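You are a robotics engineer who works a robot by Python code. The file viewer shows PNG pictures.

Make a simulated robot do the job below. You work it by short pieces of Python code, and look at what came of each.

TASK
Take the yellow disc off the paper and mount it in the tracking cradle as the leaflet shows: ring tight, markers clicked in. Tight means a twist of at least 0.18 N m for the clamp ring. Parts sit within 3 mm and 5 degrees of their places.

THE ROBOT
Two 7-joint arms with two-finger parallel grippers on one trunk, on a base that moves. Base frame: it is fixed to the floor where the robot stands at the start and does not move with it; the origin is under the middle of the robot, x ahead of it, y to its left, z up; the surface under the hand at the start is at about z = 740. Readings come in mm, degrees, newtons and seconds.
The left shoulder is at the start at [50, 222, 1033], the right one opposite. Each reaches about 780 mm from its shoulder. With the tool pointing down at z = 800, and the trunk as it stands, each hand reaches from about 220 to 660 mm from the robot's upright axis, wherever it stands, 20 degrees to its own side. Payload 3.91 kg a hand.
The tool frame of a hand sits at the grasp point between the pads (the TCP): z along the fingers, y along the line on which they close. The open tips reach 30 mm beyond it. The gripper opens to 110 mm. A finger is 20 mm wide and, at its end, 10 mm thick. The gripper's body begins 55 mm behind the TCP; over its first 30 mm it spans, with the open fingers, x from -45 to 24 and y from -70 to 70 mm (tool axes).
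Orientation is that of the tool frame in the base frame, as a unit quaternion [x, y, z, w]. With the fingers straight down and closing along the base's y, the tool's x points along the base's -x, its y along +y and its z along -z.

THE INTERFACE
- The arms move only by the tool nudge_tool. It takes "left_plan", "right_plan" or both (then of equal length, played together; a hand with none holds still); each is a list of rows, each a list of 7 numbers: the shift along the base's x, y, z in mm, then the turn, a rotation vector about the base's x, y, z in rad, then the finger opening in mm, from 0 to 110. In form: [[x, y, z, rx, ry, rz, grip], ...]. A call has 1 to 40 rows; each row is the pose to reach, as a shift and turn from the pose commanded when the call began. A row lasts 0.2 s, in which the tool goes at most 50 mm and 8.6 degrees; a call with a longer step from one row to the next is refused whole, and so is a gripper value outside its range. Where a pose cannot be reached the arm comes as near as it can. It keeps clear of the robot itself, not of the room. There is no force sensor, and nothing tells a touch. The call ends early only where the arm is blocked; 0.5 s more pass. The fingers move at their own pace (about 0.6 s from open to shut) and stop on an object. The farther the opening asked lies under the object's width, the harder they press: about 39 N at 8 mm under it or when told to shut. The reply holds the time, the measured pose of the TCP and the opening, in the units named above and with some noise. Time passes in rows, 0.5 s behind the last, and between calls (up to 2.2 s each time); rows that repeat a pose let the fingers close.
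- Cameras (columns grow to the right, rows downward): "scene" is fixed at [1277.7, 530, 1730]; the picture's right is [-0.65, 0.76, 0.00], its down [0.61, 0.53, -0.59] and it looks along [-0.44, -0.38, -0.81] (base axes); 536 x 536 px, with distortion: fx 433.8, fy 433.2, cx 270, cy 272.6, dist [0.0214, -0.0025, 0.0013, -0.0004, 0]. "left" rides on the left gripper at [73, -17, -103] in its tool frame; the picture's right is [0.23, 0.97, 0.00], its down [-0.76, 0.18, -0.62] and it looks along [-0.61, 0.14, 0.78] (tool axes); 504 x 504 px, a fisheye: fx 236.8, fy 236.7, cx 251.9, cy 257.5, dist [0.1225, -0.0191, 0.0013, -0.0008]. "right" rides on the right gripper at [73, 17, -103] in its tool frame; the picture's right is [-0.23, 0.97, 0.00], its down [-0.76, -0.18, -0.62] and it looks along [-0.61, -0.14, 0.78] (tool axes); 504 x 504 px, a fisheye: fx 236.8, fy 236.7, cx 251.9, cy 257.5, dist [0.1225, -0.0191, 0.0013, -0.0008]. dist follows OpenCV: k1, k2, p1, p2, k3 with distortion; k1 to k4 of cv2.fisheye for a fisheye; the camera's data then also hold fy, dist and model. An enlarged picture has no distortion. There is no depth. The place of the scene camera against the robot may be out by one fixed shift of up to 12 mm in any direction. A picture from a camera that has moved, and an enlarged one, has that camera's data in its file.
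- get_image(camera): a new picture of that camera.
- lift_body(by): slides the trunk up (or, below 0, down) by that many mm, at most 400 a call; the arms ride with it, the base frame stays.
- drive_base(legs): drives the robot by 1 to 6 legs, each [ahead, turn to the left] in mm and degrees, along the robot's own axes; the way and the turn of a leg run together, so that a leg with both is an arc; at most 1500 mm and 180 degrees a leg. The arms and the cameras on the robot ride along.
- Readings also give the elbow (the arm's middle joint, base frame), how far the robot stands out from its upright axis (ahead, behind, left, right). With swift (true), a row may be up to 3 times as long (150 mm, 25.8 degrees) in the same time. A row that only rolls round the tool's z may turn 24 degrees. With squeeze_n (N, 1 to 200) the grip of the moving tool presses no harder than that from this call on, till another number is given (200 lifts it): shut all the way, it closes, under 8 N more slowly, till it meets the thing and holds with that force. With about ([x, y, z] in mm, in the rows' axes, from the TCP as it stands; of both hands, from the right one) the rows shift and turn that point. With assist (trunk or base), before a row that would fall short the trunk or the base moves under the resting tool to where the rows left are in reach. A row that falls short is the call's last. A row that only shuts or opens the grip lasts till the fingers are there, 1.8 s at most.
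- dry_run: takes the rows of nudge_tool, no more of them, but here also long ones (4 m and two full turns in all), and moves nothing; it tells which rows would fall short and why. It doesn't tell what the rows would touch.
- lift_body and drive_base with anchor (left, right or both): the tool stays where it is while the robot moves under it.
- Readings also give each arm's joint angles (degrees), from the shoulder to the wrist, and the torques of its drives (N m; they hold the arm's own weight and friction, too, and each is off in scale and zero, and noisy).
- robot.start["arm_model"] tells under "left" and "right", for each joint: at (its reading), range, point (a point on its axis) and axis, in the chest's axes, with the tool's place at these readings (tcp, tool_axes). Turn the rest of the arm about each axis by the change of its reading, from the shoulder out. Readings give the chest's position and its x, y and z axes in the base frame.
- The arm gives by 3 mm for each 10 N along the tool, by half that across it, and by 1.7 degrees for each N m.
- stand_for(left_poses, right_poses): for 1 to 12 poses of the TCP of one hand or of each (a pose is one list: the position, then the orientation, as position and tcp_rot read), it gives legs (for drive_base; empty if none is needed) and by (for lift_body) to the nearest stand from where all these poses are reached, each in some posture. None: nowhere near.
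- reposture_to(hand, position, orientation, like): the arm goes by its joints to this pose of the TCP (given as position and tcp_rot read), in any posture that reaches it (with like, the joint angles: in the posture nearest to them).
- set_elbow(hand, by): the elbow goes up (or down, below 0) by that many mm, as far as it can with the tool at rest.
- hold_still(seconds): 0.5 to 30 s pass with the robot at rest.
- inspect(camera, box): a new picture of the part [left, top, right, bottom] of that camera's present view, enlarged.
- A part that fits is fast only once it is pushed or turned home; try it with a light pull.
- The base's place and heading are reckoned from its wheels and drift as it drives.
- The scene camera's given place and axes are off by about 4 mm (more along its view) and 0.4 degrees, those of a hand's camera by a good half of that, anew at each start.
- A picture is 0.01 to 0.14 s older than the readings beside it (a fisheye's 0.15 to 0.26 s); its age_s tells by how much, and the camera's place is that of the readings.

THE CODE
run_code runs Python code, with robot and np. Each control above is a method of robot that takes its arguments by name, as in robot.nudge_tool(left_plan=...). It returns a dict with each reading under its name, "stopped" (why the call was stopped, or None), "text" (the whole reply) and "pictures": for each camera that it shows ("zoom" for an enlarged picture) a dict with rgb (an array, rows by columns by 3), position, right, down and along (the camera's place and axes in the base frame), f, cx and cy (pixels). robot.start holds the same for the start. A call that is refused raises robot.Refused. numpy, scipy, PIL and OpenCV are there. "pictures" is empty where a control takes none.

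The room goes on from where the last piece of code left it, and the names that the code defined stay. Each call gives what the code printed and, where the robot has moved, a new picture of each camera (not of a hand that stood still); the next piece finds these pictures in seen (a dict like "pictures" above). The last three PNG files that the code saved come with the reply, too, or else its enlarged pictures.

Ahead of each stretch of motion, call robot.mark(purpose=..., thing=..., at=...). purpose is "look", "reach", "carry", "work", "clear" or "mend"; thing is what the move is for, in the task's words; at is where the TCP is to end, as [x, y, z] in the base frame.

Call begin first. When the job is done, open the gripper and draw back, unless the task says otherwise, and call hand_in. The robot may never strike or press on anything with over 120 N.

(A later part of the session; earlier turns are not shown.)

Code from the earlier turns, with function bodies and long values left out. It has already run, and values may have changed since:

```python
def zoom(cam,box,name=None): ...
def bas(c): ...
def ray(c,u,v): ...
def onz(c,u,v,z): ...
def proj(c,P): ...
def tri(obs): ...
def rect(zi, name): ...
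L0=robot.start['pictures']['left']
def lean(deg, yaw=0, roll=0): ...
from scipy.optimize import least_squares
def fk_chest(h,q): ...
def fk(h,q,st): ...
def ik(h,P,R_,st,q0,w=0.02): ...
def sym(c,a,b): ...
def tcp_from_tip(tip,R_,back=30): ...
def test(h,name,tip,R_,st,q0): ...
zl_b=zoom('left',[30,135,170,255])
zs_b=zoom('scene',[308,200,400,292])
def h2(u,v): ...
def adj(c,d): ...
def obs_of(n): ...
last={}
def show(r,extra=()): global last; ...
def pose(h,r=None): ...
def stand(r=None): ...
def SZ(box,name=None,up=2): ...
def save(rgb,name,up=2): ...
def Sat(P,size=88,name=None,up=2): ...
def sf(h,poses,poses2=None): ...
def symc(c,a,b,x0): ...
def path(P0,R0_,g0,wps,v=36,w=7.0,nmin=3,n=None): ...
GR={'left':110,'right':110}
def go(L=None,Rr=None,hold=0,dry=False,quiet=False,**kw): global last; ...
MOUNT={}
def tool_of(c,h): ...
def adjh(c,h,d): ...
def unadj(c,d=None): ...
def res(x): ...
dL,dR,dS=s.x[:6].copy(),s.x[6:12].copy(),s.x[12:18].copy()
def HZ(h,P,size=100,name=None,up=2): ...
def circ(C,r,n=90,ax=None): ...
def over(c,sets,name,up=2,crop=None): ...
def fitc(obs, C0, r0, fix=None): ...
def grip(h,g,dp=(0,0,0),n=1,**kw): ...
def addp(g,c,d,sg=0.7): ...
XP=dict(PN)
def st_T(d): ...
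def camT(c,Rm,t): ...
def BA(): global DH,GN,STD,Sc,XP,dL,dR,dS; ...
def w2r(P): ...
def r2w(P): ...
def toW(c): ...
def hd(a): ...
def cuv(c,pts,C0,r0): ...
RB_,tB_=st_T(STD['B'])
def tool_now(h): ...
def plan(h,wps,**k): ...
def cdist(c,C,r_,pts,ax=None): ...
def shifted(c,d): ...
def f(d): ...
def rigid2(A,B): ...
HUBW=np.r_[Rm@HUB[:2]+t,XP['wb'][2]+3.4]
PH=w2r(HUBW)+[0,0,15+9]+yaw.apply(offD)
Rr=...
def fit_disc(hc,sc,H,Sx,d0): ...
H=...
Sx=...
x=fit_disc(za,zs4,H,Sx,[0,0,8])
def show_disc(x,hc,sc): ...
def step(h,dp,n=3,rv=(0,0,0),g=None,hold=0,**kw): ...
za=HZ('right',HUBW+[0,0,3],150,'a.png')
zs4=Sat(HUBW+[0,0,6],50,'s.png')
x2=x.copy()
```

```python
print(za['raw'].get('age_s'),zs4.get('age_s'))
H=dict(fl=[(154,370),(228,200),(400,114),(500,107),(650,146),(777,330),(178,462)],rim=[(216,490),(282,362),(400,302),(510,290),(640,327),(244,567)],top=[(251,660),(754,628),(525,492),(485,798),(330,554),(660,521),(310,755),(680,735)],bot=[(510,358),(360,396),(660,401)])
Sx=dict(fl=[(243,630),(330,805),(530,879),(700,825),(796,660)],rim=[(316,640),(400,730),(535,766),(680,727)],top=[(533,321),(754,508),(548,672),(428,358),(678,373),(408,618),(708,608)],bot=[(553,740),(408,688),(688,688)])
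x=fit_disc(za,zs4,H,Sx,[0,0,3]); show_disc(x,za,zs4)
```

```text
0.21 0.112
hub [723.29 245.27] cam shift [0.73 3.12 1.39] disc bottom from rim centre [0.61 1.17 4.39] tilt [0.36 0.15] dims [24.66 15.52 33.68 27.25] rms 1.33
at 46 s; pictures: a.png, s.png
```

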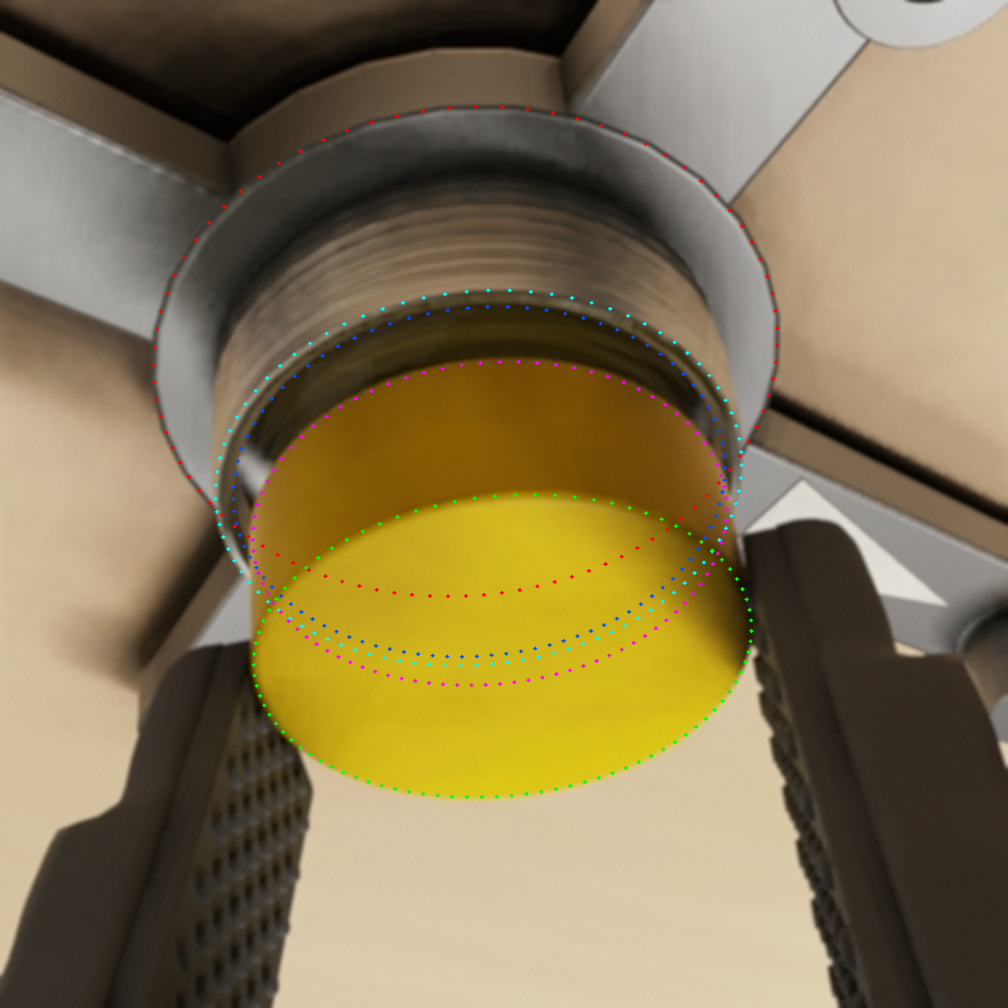

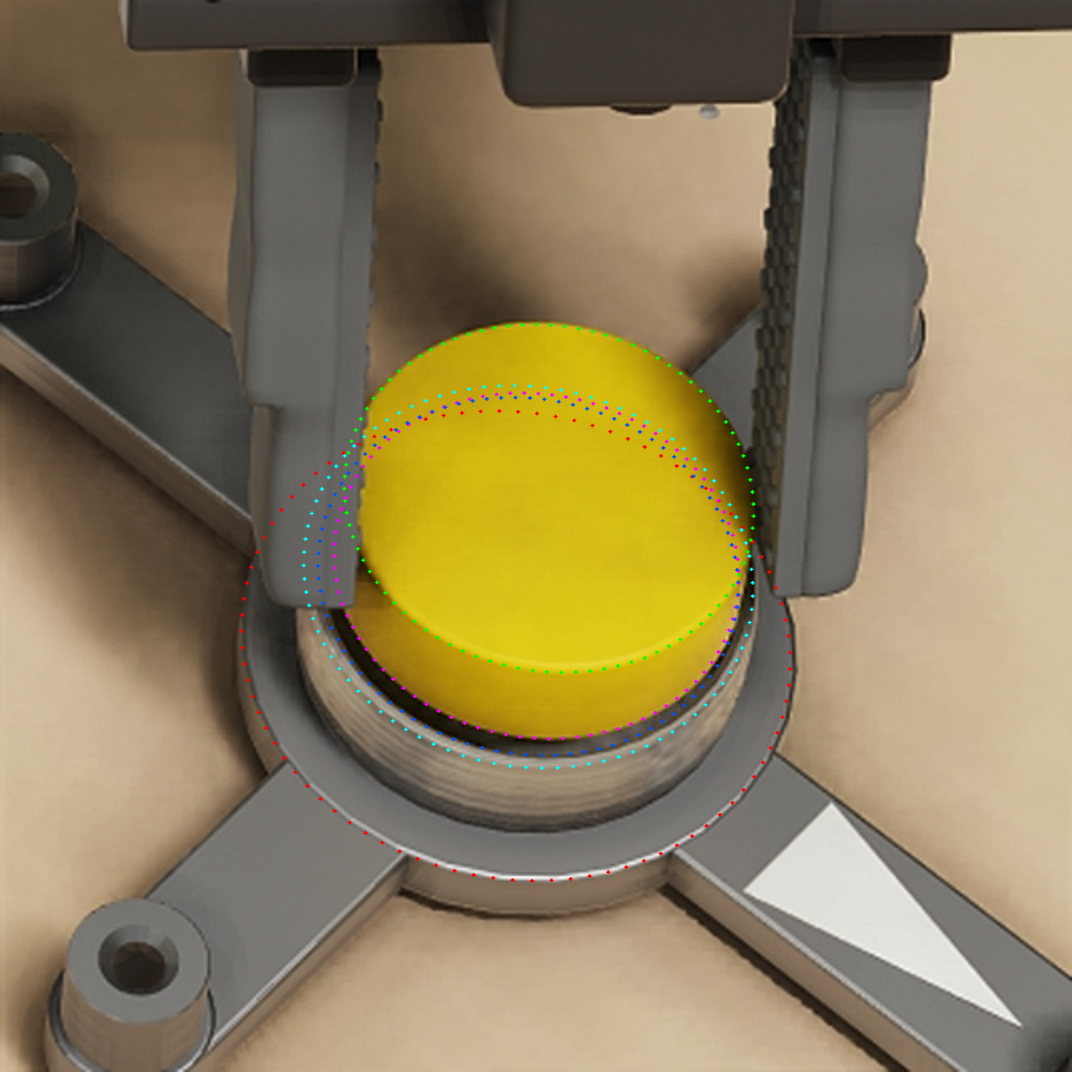

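```python
r=robot.hold_still(seconds=0.5); show(r)
za=HZ('right',HUBW+[0,0,3],150,'a.png'); zs4=Sat(HUBW+[0,0,6],50,'s.png')
x2=x.copy(); x2[5:8]=[0,0,1.8]; x2[2:5]=[0.5,2,0]; show_disc(x2,za,zs4)
```

```text
t 46.1 stopped None
  left [574.2, 430.1, 942.6] q [0.132, 0.985, -0.016, 0.105] grip 83.4 
     j [64.8, 76.6, -55.2, 109.8, 87.2, -89.4, 5.2] tq [7.75, 3.3, 5.69, -0.08, -0.01, 0.22, 0.0] elbow [263.2, 527.2, 1069.3]
  right [720.3, 239.4, 808.0] q [-0.351, 0.912, 0.076, 0.199] grip 48.2 
     j [79.0, -10.9, -98.5, 55.0, -111.7, 59.4, -138.3] tq [12.25, -0.91, 3.62, -0.19, -0.38, -0.24, 0.08] elbow [582.1, -84.1, 1038.7]
  base [228.9, 0.2, 10.6] chest [228.3, -0.6, 1096.9]
at 46 s; pictures: scene, a.png, s.png
```

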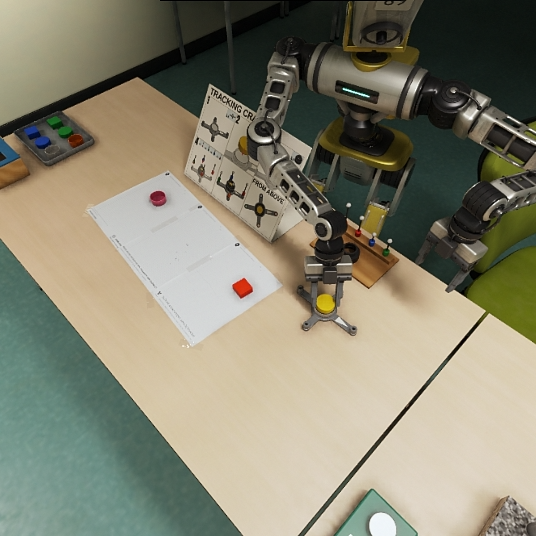

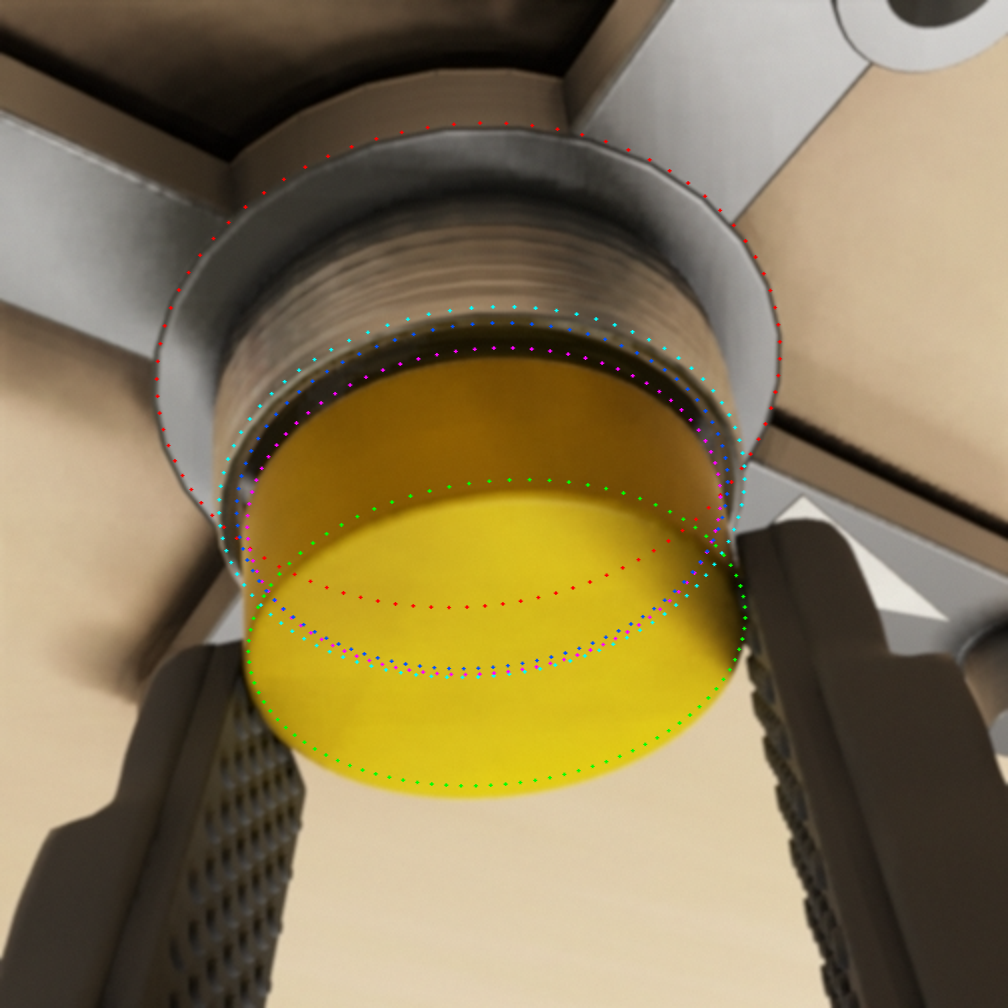

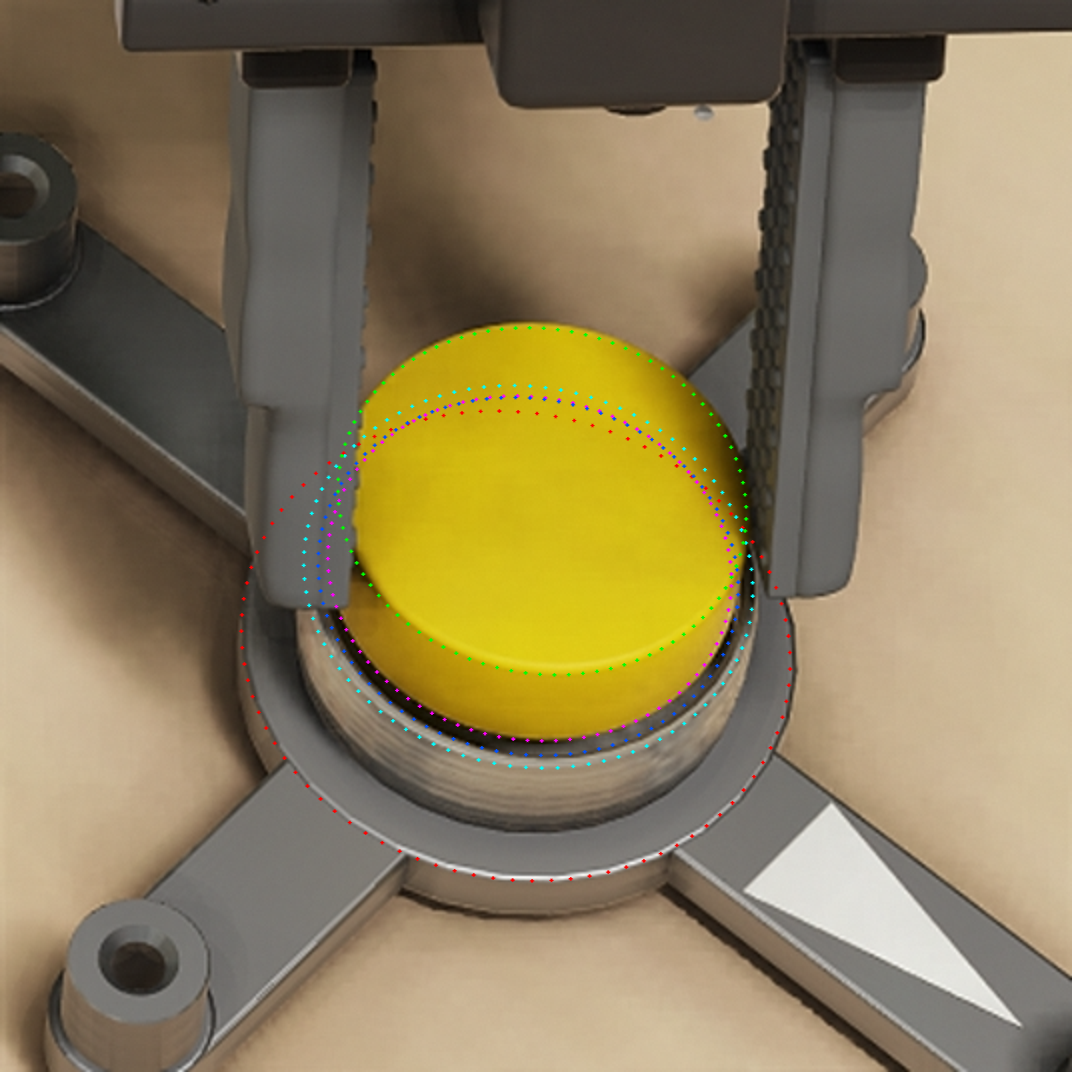

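```python
r=step('right',(0.0,0.0,-9.0),n=5,hold=2)
za=HZ('right',HUBW+[0,0,0],150,'a.png'); zs4=Sat(HUBW+[0,0,6],50,'s.png')
x2=x.copy(); x2[5:8]=[0,0,-6.5]; x2[2:5]=[0.5,2,0]; show_disc(x2,za,zs4)
```

```text
t 47.6 stopped None
  left [574.2, 430.0, 942.6] q [0.132, 0.985, -0.016, 0.105] grip 83.4 
     j [64.8, 76.6, -55.2, 109.8, 87.2, -89.4, 5.2] tq [7.87, 3.42, 5.65, -0.07, 0.0, 0.22, -0.01] elbow [263.2, 527.2, 1069.3]
  right [719.7, 240.2, 800.9] q [-0.351, 0.912, 0.076, 0.199] grip 48.2 
     j [78.1, -11.3, -99.0, 54.0, -112.1, 58.6, -138.4] tq [11.4, -0.69, 3.61, 0.09, -0.36, -0.36, 0.07] elbow [579.2, -78.9, 1034.2]
  base [228.9, 0.2, 10.6] chest [228.3, -0.6, 1096.9]
at 48 s; pictures: scene, right, a.png, s.png
```

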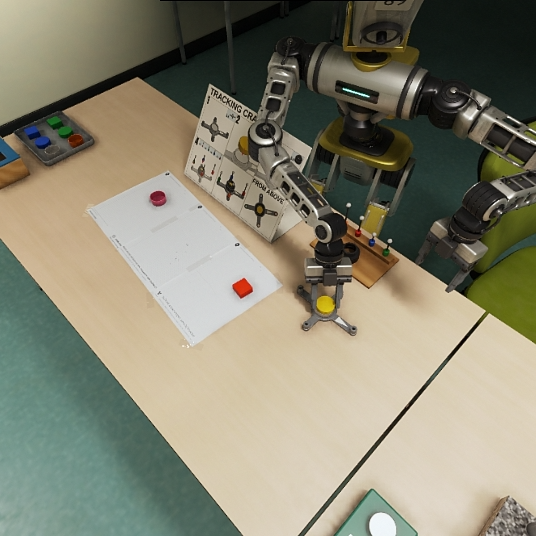

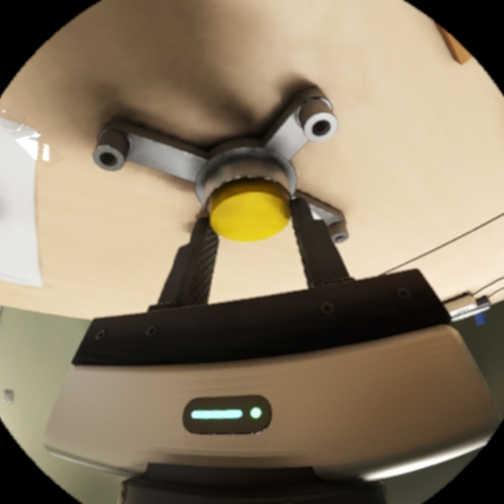

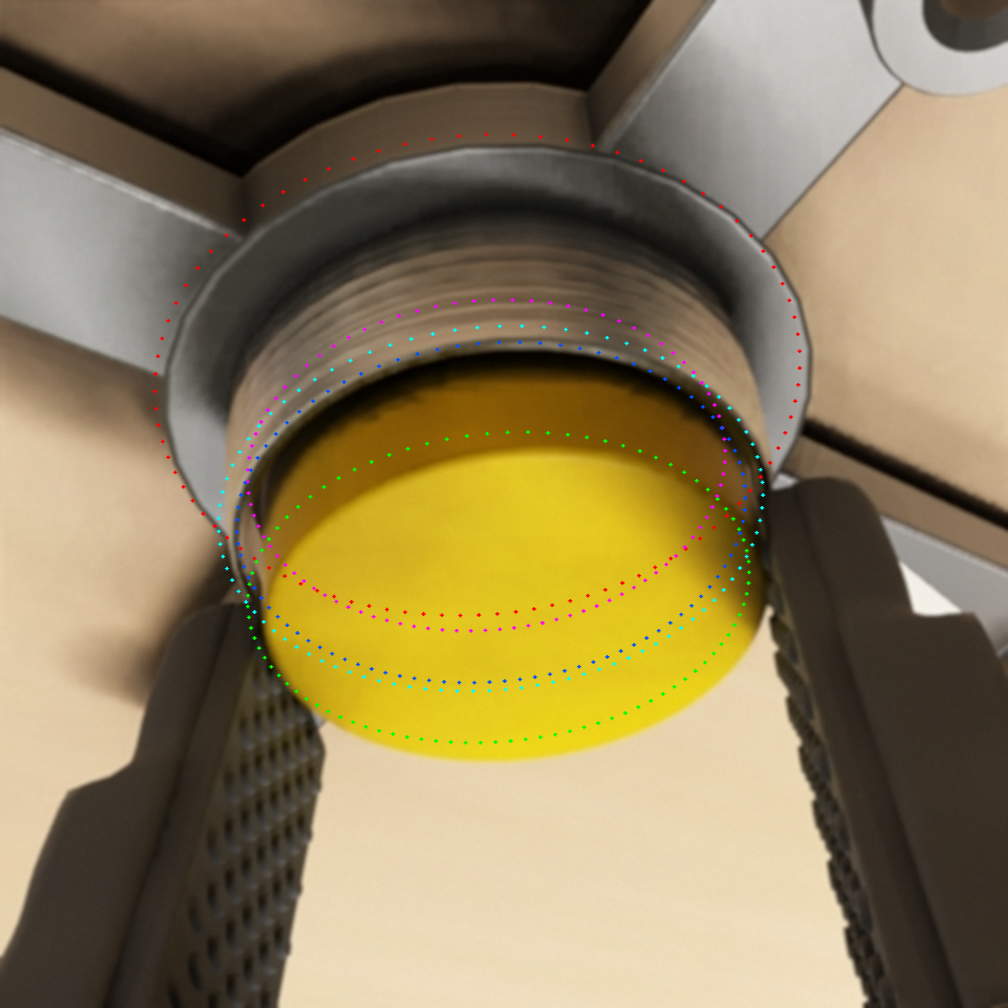

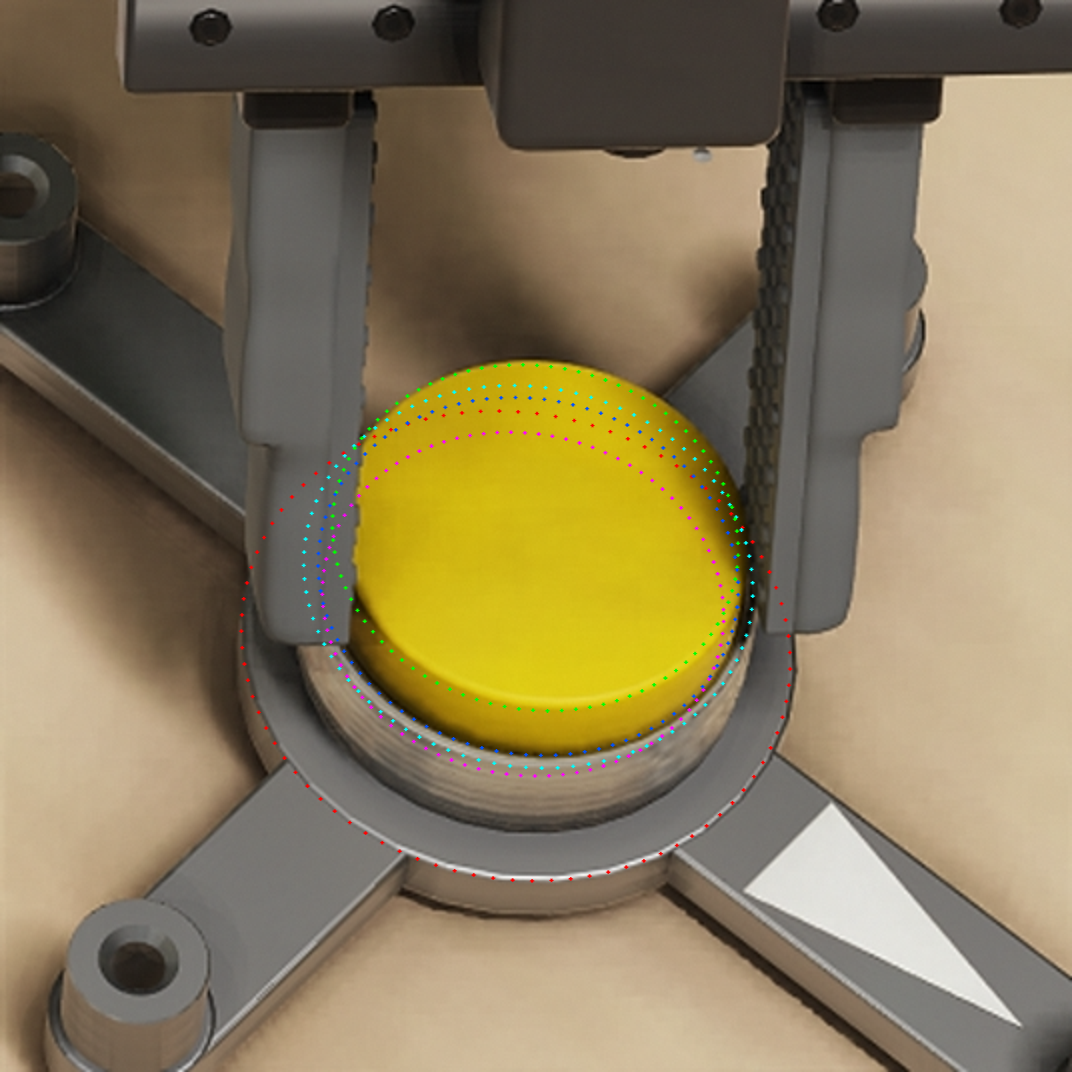

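```python
HUBW=np.r_[723.27,245.3,HUBW[2]]
csb=adj(zs_b,dS); clb=adjh(zl_b,'left',dL)
neck=[(csb,*h2(*p)) for p in ((402,555),(580,562),(490,492),(490,629),(430,510),(555,608))]+[(clb,*h2(*p)) for p in ((461,703),(611,745),(522,663),(560,785))]
xn,e=fitc(neck,[535,190,785],22); print('neck',xn,e)
sh=[(csb,*h2(*p)) for p in ((357,590),(607,605),(480,692),(395,525),(575,660))]+[(clb,*h2(*p)) for p in ((456,668),(545,616),(640,665),(666,720))]
xs,e=fitc(sh,[535,190,770],32); print('shoulder',xs,e)
print('bottom',fitc([(csb,*h2(*p)) for p in ((475,748),(380,705),(580,700))],[535,190,746],32,fix=746.3))
RING=np.r_[xn[:2]*.5+xs[:2]*.5,xn[2]]
over(csb,[circ(xn[:3],xn[3]),circ(xs[:3],xs[3]),circ([*RING[:2],746.3],xs[3]),circ(xn[:3],17.5)],'s.png')
# rest pose of the right hand: is the cradle in its camera's view, clear of the gripper?
st=stand(); qr=np.array(last['right_joint angles'])
def camfor(h,P,R_):
    c=dict(L0); Rm=R_.as_matrix(); c['position']=np.array(P)+Rm@MOUNT[h][0]; B_=MOUNT[h][1]@Rm.T; c['right'],c['down'],c['along']=B_; return c
for P,ld_,yw_ in (([790,-20,870],25,42),([800,-10,880],30,50),([780,0,890],35,60),([770,0,890],40,70)):
    q,e=ik('right',np.array(P),lean(ld_,yw_),st,qr); print(P,q.round(),round(e,1),fk('right',q,st)[2][[3,5]].round().tolist(),proj(camfor('right',P,lean(ld_,yw_)),[HUBW,XP['wr'],XP['wo'],XP['wb']]).round().tolist())
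ql=np.array(last['left_joint angles'])
for n,P,yw_ in (('ring',RING+[0,0,20],0),('hub',HUBW+[0,0,45],50)):
    ql,e=ik('left',P,lean(0,yw_),st,ql); print(n,ql.round(),e,fk('left',ql,st)[2][3].round())
```

```text
neck [533.3  191.02 783.36  21.15] 1.5371687235498475
shoulder [532.38 190.31 768.18  30.02] 2.240476453647393
bottom (array([533.36, 192.02, 746.  ,  28.67]), np.float64(7.933140394600358e-10))
[790, -20, 870] [  86.   37.  -95.   91. -104.   60. -153.] 0.0 [[593.0, -325.0, 1079.0], [730.0, -74.0, 1042.0]] [[447.0, 191.0], [461.0, 211.0], [400.0, 216.0], [488.0, 161.0]]
[800, -10, 880] [  85.   38.  -92.   90. -102.   55. -164.] 0.0 [[591.0, -329.0, 1074.0], [739.0, -83.0, 1045.0]] [[425.0, 184.0], [435.0, 205.0], [378.0, 204.0], [468.0, 159.0]]
[780, 0, 890] [  98.   39. -110.   95.  -90.   39. -172.] 1.8 [[587.0, -336.0, 1122.0], [724.0, -93.0, 1045.0]] [[380.0, 185.0], [388.0, 205.0], [335.0, 201.0], [422.0, 166.0]]
[770, 0, 890] [ 107.   38. -126.  101.  -90.   23. -172.] 22.9 [[582.0, -335.0, 1159.0], [702.0, -105.0, 1032.0]] [[346.0, 186.0], [350.0, 204.0], [301.0, 198.0], [387.0, 172.0]]
ring [ 53.  41. -71. 123.  63. -99.  64.] 0.013823654427704645 [392. 441. 959.]
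hub [ 64.  24. -64.  72.  63. -96.  81.] 0.010829211192416397 [467. 377. 981.]
at 48 s; pictures: s.png
```

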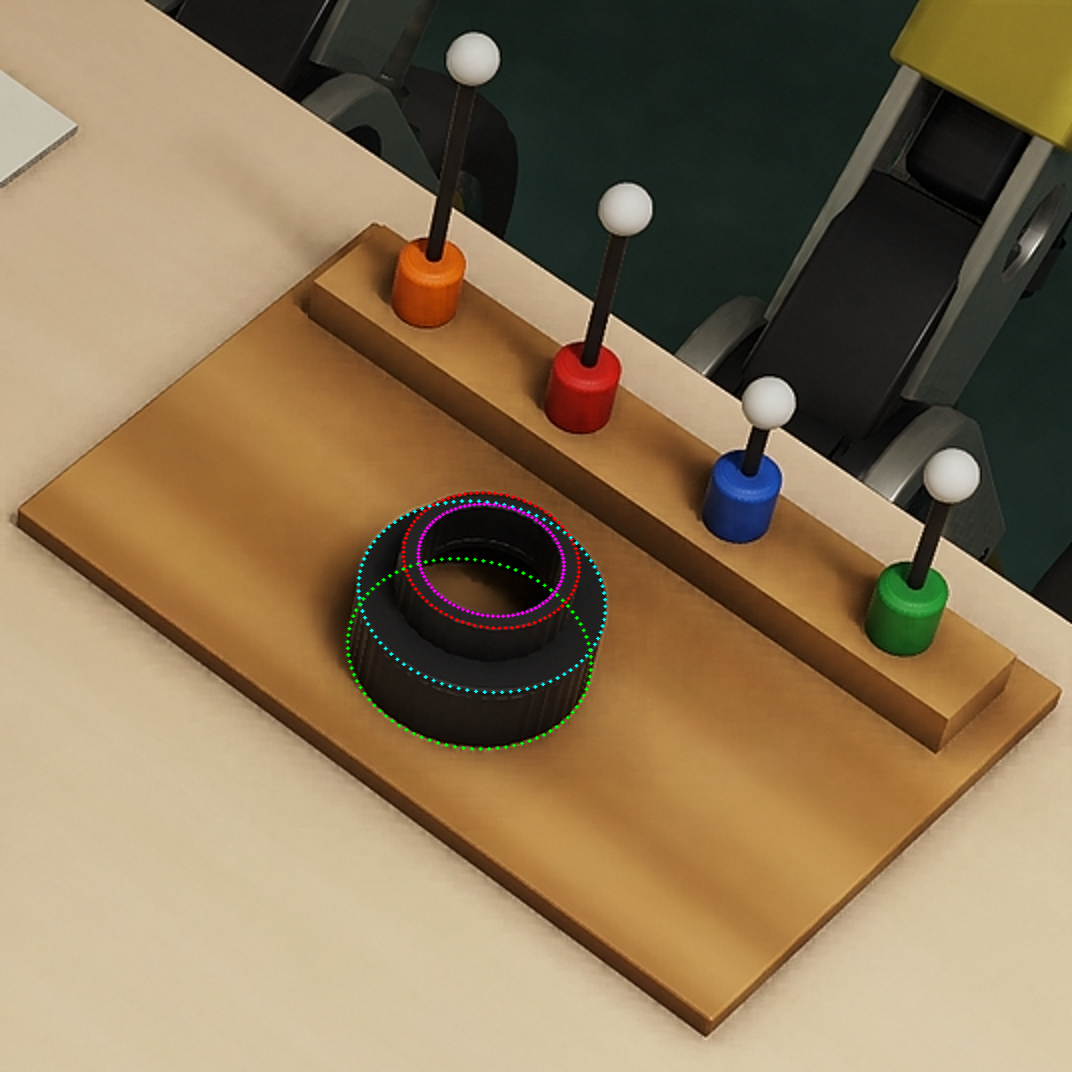

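```python
RING=np.array([533.0,190.7,768.5])
robot.mark(purpose='clear',thing='yellow disc',at=[800,-10,880])
r=grip('right',64,n=1,quiet=True)
P1,R1=tool_now('right')
Rr=plan('right',[(P1+[-2,-2,30],R1,64),(np.array([770,90,875]),lean(28,46),50),(np.array([800,-10,880]),lean(30,48),40)],v=40)
preL=w2r(RING)+[0,0,30+38]
L=plan('left',[(np.array([545,260,900]),lean(3,-2),82),(preL,lean(0,0),80)],v=34)
L=[[0,0,0,0,0,0,float(GR['left'])]]*3+L
d=go(L,Rr,dry=True)
robot.mark(purpose='reach',thing='clamp ring',at=(w2r(RING)+[0,0,19]).tolist())
r=go(L,Rr,hold=1)
zh=HZ('left',RING,170,'a.png'); zs4=Sat(HUBW+[0,0,0],50,'s.png'); zs5=Sat(RING+[0,0,20],56,'c.png')
```

```text
DRY every row is in reach
t 51.8 stopped None
  left [535.7, 191.3, 835.6] q [0.002, 1.0, -0.001, 0.0] grip 80.5 
     j [58.3, 41.5, -70.3, 124.4, 69.3, -100.8, 66.1] tq [8.99, 0.81, 4.71, 1.39, 0.02, 0.07, -0.03] elbow [404.5, 444.4, 981.0]
  right [800.0, -9.3, 880.3] q [-0.394, 0.882, 0.106, 0.235] grip 39.8 
     j [85.8, 37.6, -93.9, 90.3, -102.7, 54.8, -161.0] tq [11.61, 0.24, 4.89, -0.23, -0.28, -0.39, 0.06] elbow [591.9, -326.0, 1076.4]
  base [228.9, 0.2, 10.6] chest [228.3, -0.6, 1096.9]
at 52 s; pictures: scene, right, left, a.png, s.png, c.png
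```

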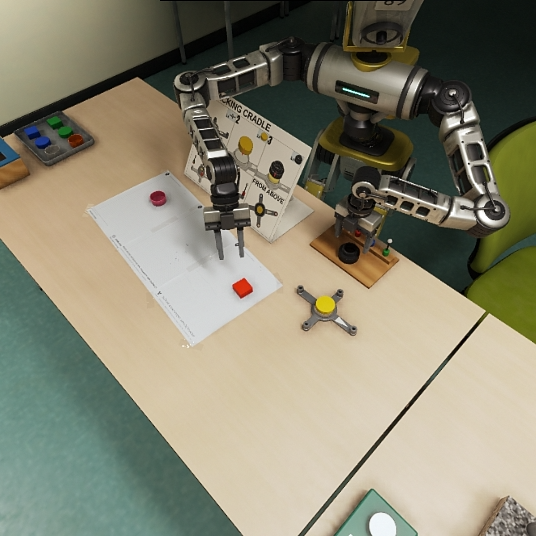

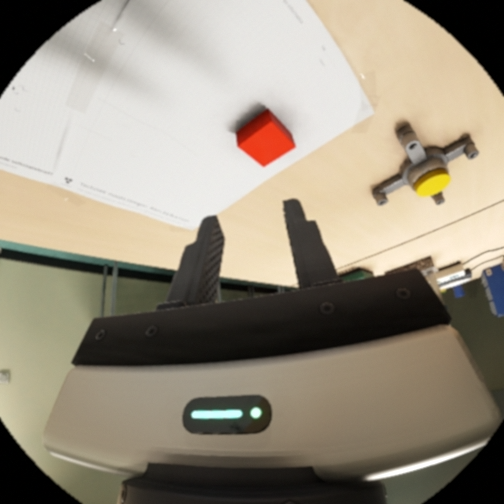

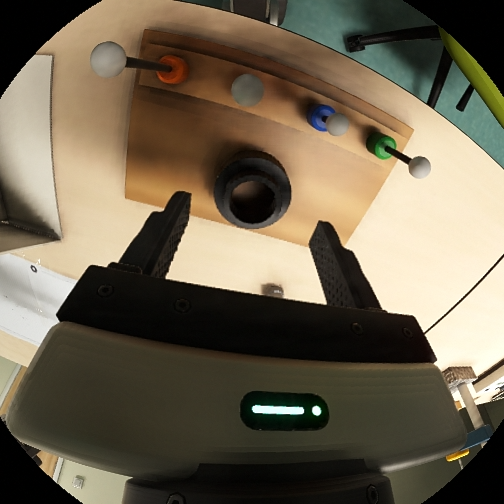

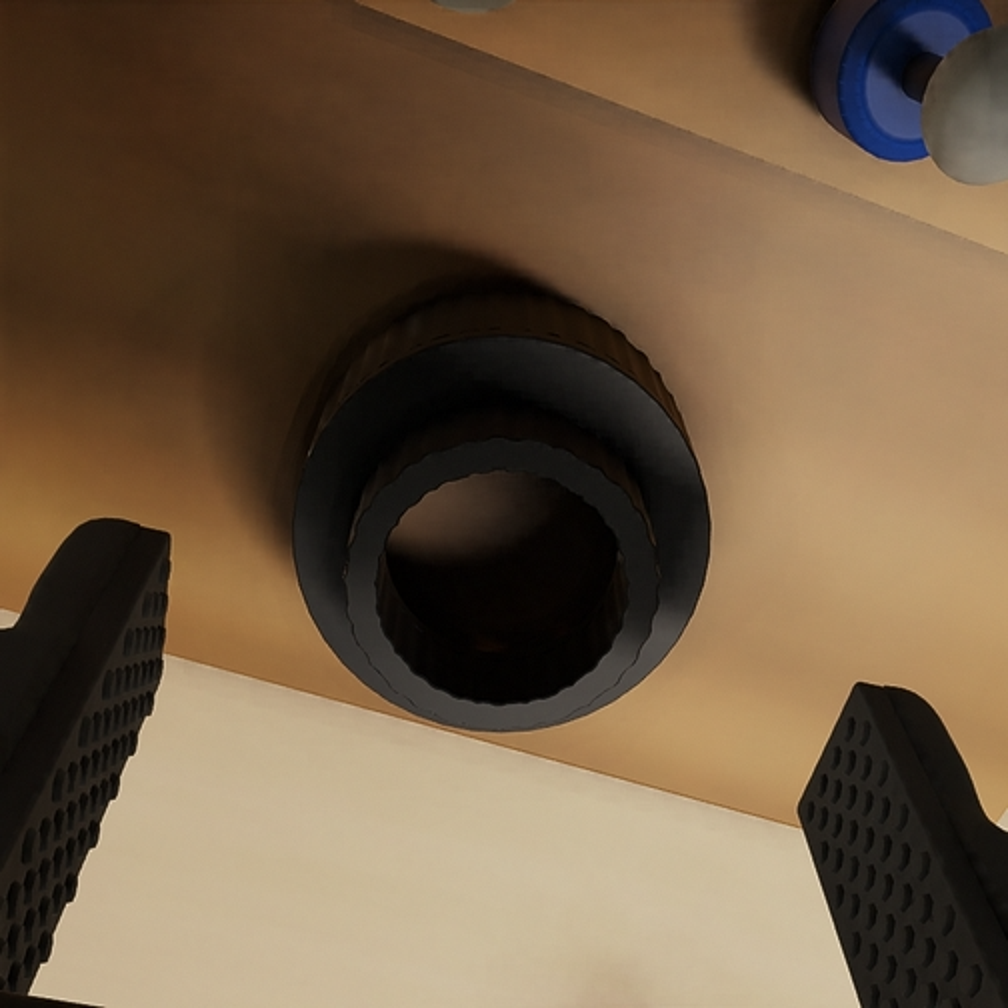

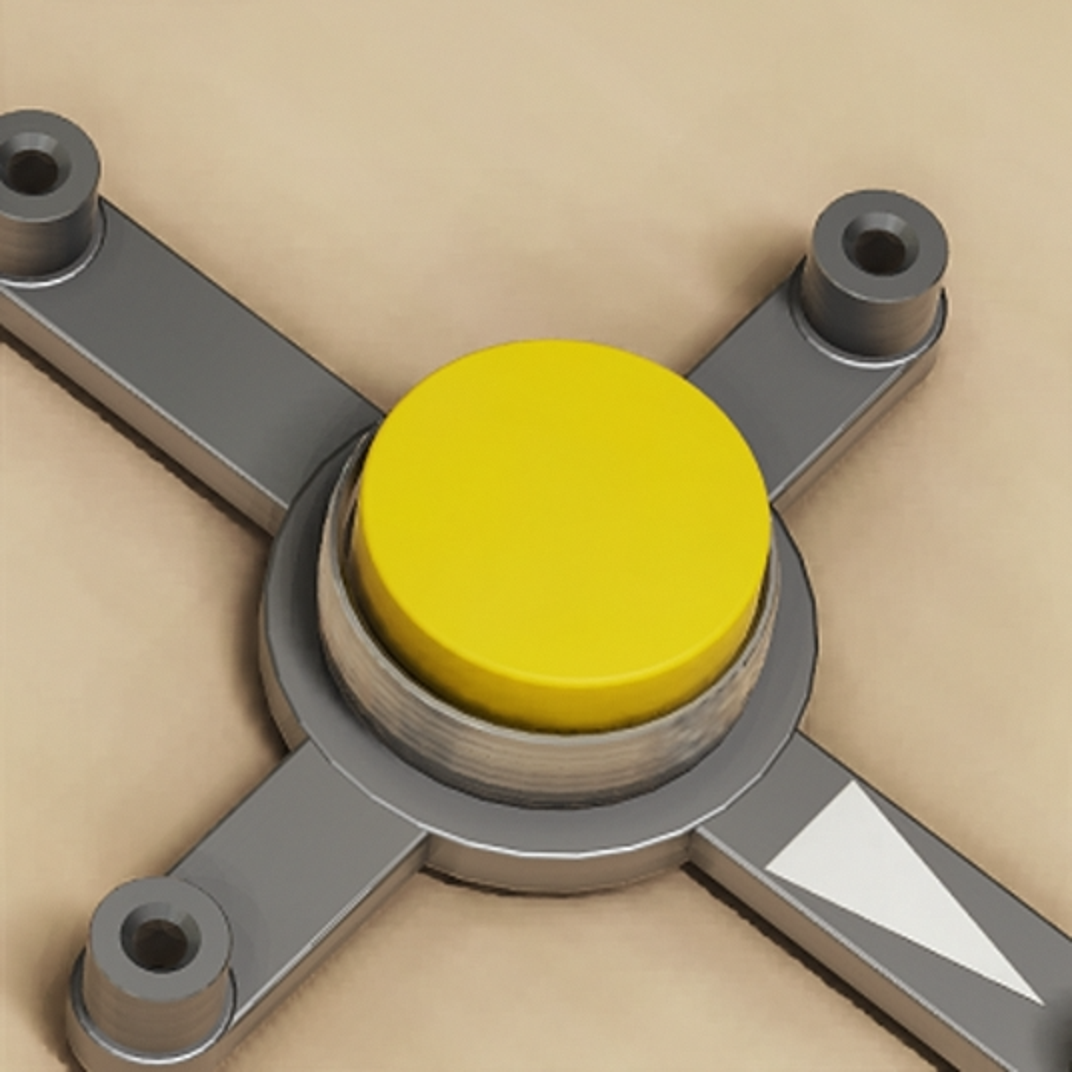

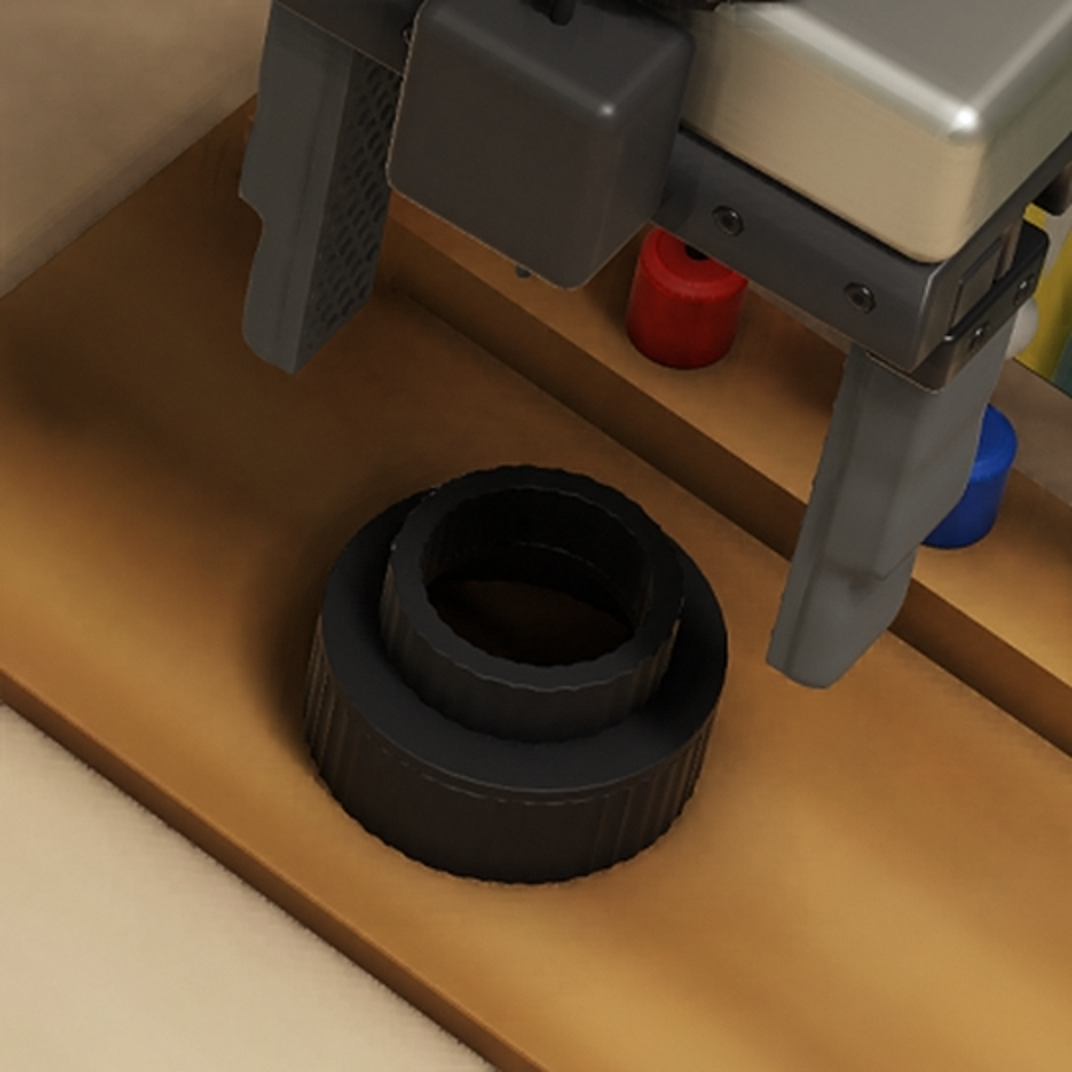

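```python
Pw,Rw=r2w(zh['tool'][0]),RB_@zh['tool'][1]; hw=80.3/2+0.95
H=dict(sh=[(293,530),(505,335),(711,535),(520,731),(350,397),(660,402)],nk=[(346,580),(505,438),(660,580)])
Sx=dict(sh=[(320,630),(728,650),(530,790),(380,742),(690,728),(370,525)],nk=[(391,560),(530,465),(685,590),(545,686)],bot=[(520,882),(350,812),(680,792)])
def f(x):
    C=np.r_[x[:2],746.4]; d=x[2:5]; hs,hn,rs,rn=x[5:9]; r=[]
    for cam,O in ((shifted(zh,d),H),(zs5,Sx)):
        r+=cdist(cam,C+[0,0,hs],rs,O['sh'])+cdist(cam,C+[0,0,hn],rn,O['nk'])+cdist(cam,C,rs,O.get('bot',[]))
    for p,uv in (([-10,-hw,30],(293,374)),([10,-hw,30],(370,303)),([-10,hw,30],(767,660))): r+=list(proj(zs5,Pw+d+Rw@p)[0]-h2(*uv))
    return np.r_[r,d/3]
s=least_squares(f,[533,190.7,0,0,0,22,36.5,30,21]); xr=s.x; print(xr,np.sqrt(np.mean(s.fun**2)),s.fun[-9:-3])
rel=np.r_[xr[:2],746.4]-(Pw+xr[2:5]); print('ring bottom centre from TCP',rel, 'tool z',Rw[:,2])
for p,uv in (([10,-hw,30],(170,534)),([10,hw,30],(859,683)),([-10,hw,30],(799,811))): print(proj(zh,Pw+Rw@p)[0]*2+.5,uv)
zm=HZ('left',[465,200,790],260,'a.png')
```

```text
[532.18 190.31  -1.39  -0.1   -1.24  21.34  35.4   29.82  21.32] 1.425970534793303 [-0.59  0.99  0.45 -2.61 -2.63  0.97]
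ring bottom centre from TCP [ -0.07  -0.91 -88.56] tool z [ 0. -0. -1.]
[169.84 534.53] (170, 534)
[858.82 681.85] (859, 683)
[796.82 813.37] (799, 811)
at 52 s; pictures: a.png
```

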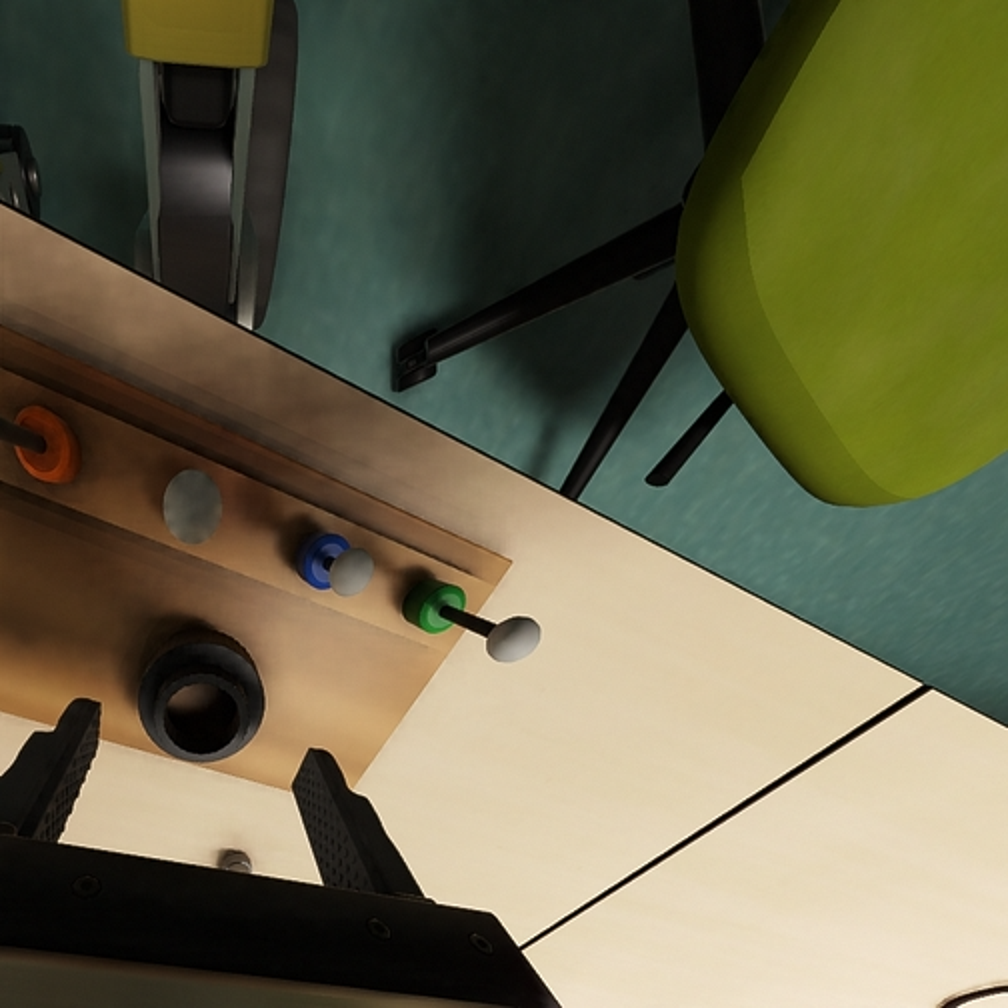

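```python
P1,R1=tool_now('left')
L=path(P1,R1,GR['left'],[(P1+[-0.07,-0.9,-49.0],R1,72)],v=16)
r=go(L,quiet=True)
r=grip('left',0,n=2,squeeze_n=30)
zh=HZ('left',RING,190,'a.png')
```

```text
t 54.3 stopped None
  left [534.7, 189.9, 787.8] q [0.002, 1.0, -0.001, 0.0] grip 58.9 
     j [53.6, 41.3, -75.1, 120.8, 61.9, -94.6, 63.9] tq [8.84, 0.82, 4.62, 2.01, 0.03, 0.05, -0.01] elbow [392.9, 440.7, 964.9]
  right [800.0, -9.3, 880.3] q [-0.394, 0.882, 0.106, 0.235] grip 39.8 
     j [85.6, 37.5, -94.0, 90.2, -102.9, 54.5, -161.0] tq [11.53, 0.6, 5.07, -0.2, -0.26, -0.38, 0.08] elbow [594.3, -330.1, 1076.4]
  base [228.9, 0.2, 10.6] chest [228.5, -0.7, 1099.3]
at 54 s; pictures: scene, left, a.png
```

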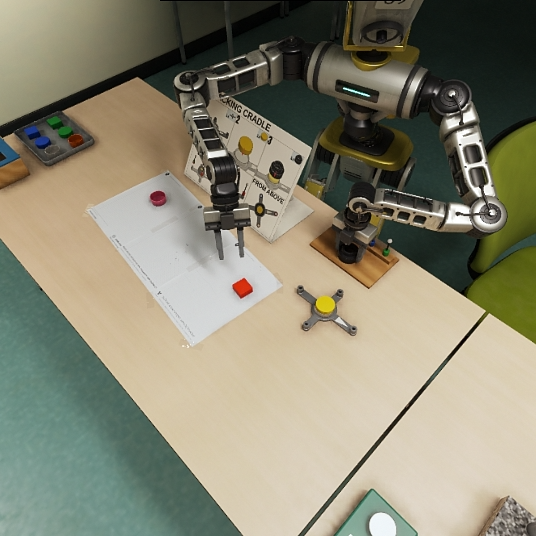

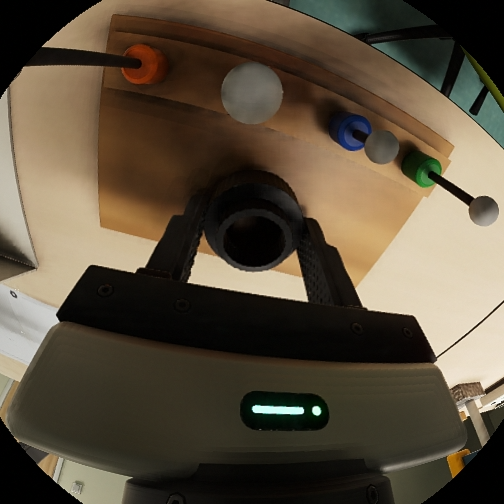

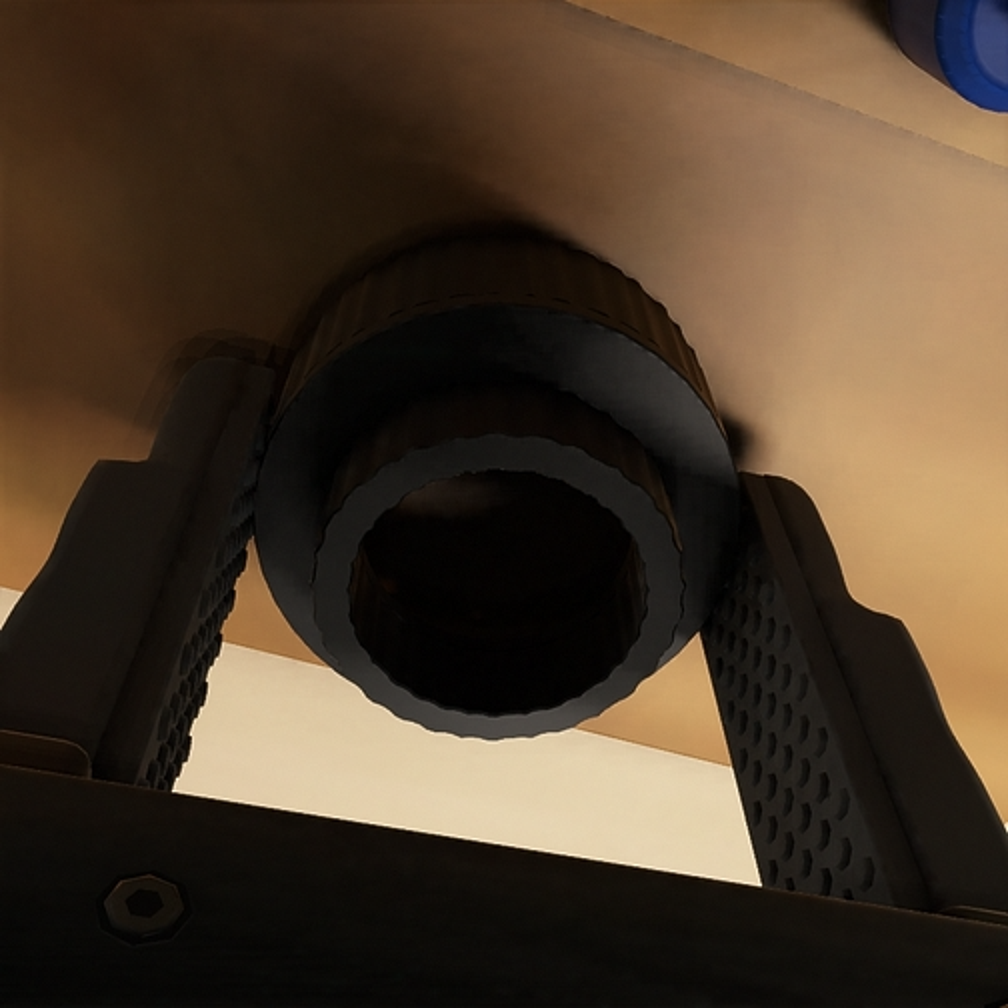

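```python
P1,R1=tool_now('left'); Pring0=P1.copy()
PH=w2r(HUBW)+[0,0,9+5+40.5]
robot.mark(purpose='carry',thing='clamp ring',at=(PH-[0,0,16]).tolist())
L=plan('left',[(P1+[4,1,35],lean(0,8),0),(np.array([630,220,858]),lean(0,62),0),(PH+[-6,-2,18],lean(0,120),0),(PH,lean(0,130),0)],v=30,w=7.6)
d=go(L,dry=True); print(len(L))
r=go(L,hold=2)
zh=HZ('left',HUBW+[0,0,12],170,'a.png'); zs4=Sat(HUBW+[0,0,12],56,'s.png'); zr=HZ('right',HUBW+[0,0,15],60,'c.png')
```

```text
DRY every row is in reach
22
t 59.2 stopped None
  left [725.1, 243.4, 819.3] q [0.906, -0.423, 0.001, 0.0] grip 58.9 
     j [63.1, 23.3, -61.4, 72.4, 61.2, -97.4, 160.3] tq [13.63, 0.47, 4.76, 2.36, 0.03, 0.07, -0.06] elbow [468.3, 371.5, 982.5]
  right [800.0, -9.3, 880.2] q [-0.394, 0.882, 0.106, 0.235] grip 39.8 
     j [85.5, 37.5, -94.1, 90.2, -102.9, 54.4, -161.0] tq [11.51, 0.24, 5.15, -0.47, -0.27, -0.37, 0.06] elbow [594.3, -330.1, 1076.4]
  base [228.9, 0.2, 10.6] chest [229.3, -0.6, 1100.0]
at 59 s; pictures: scene, left, a.png, s.png, c.png
```

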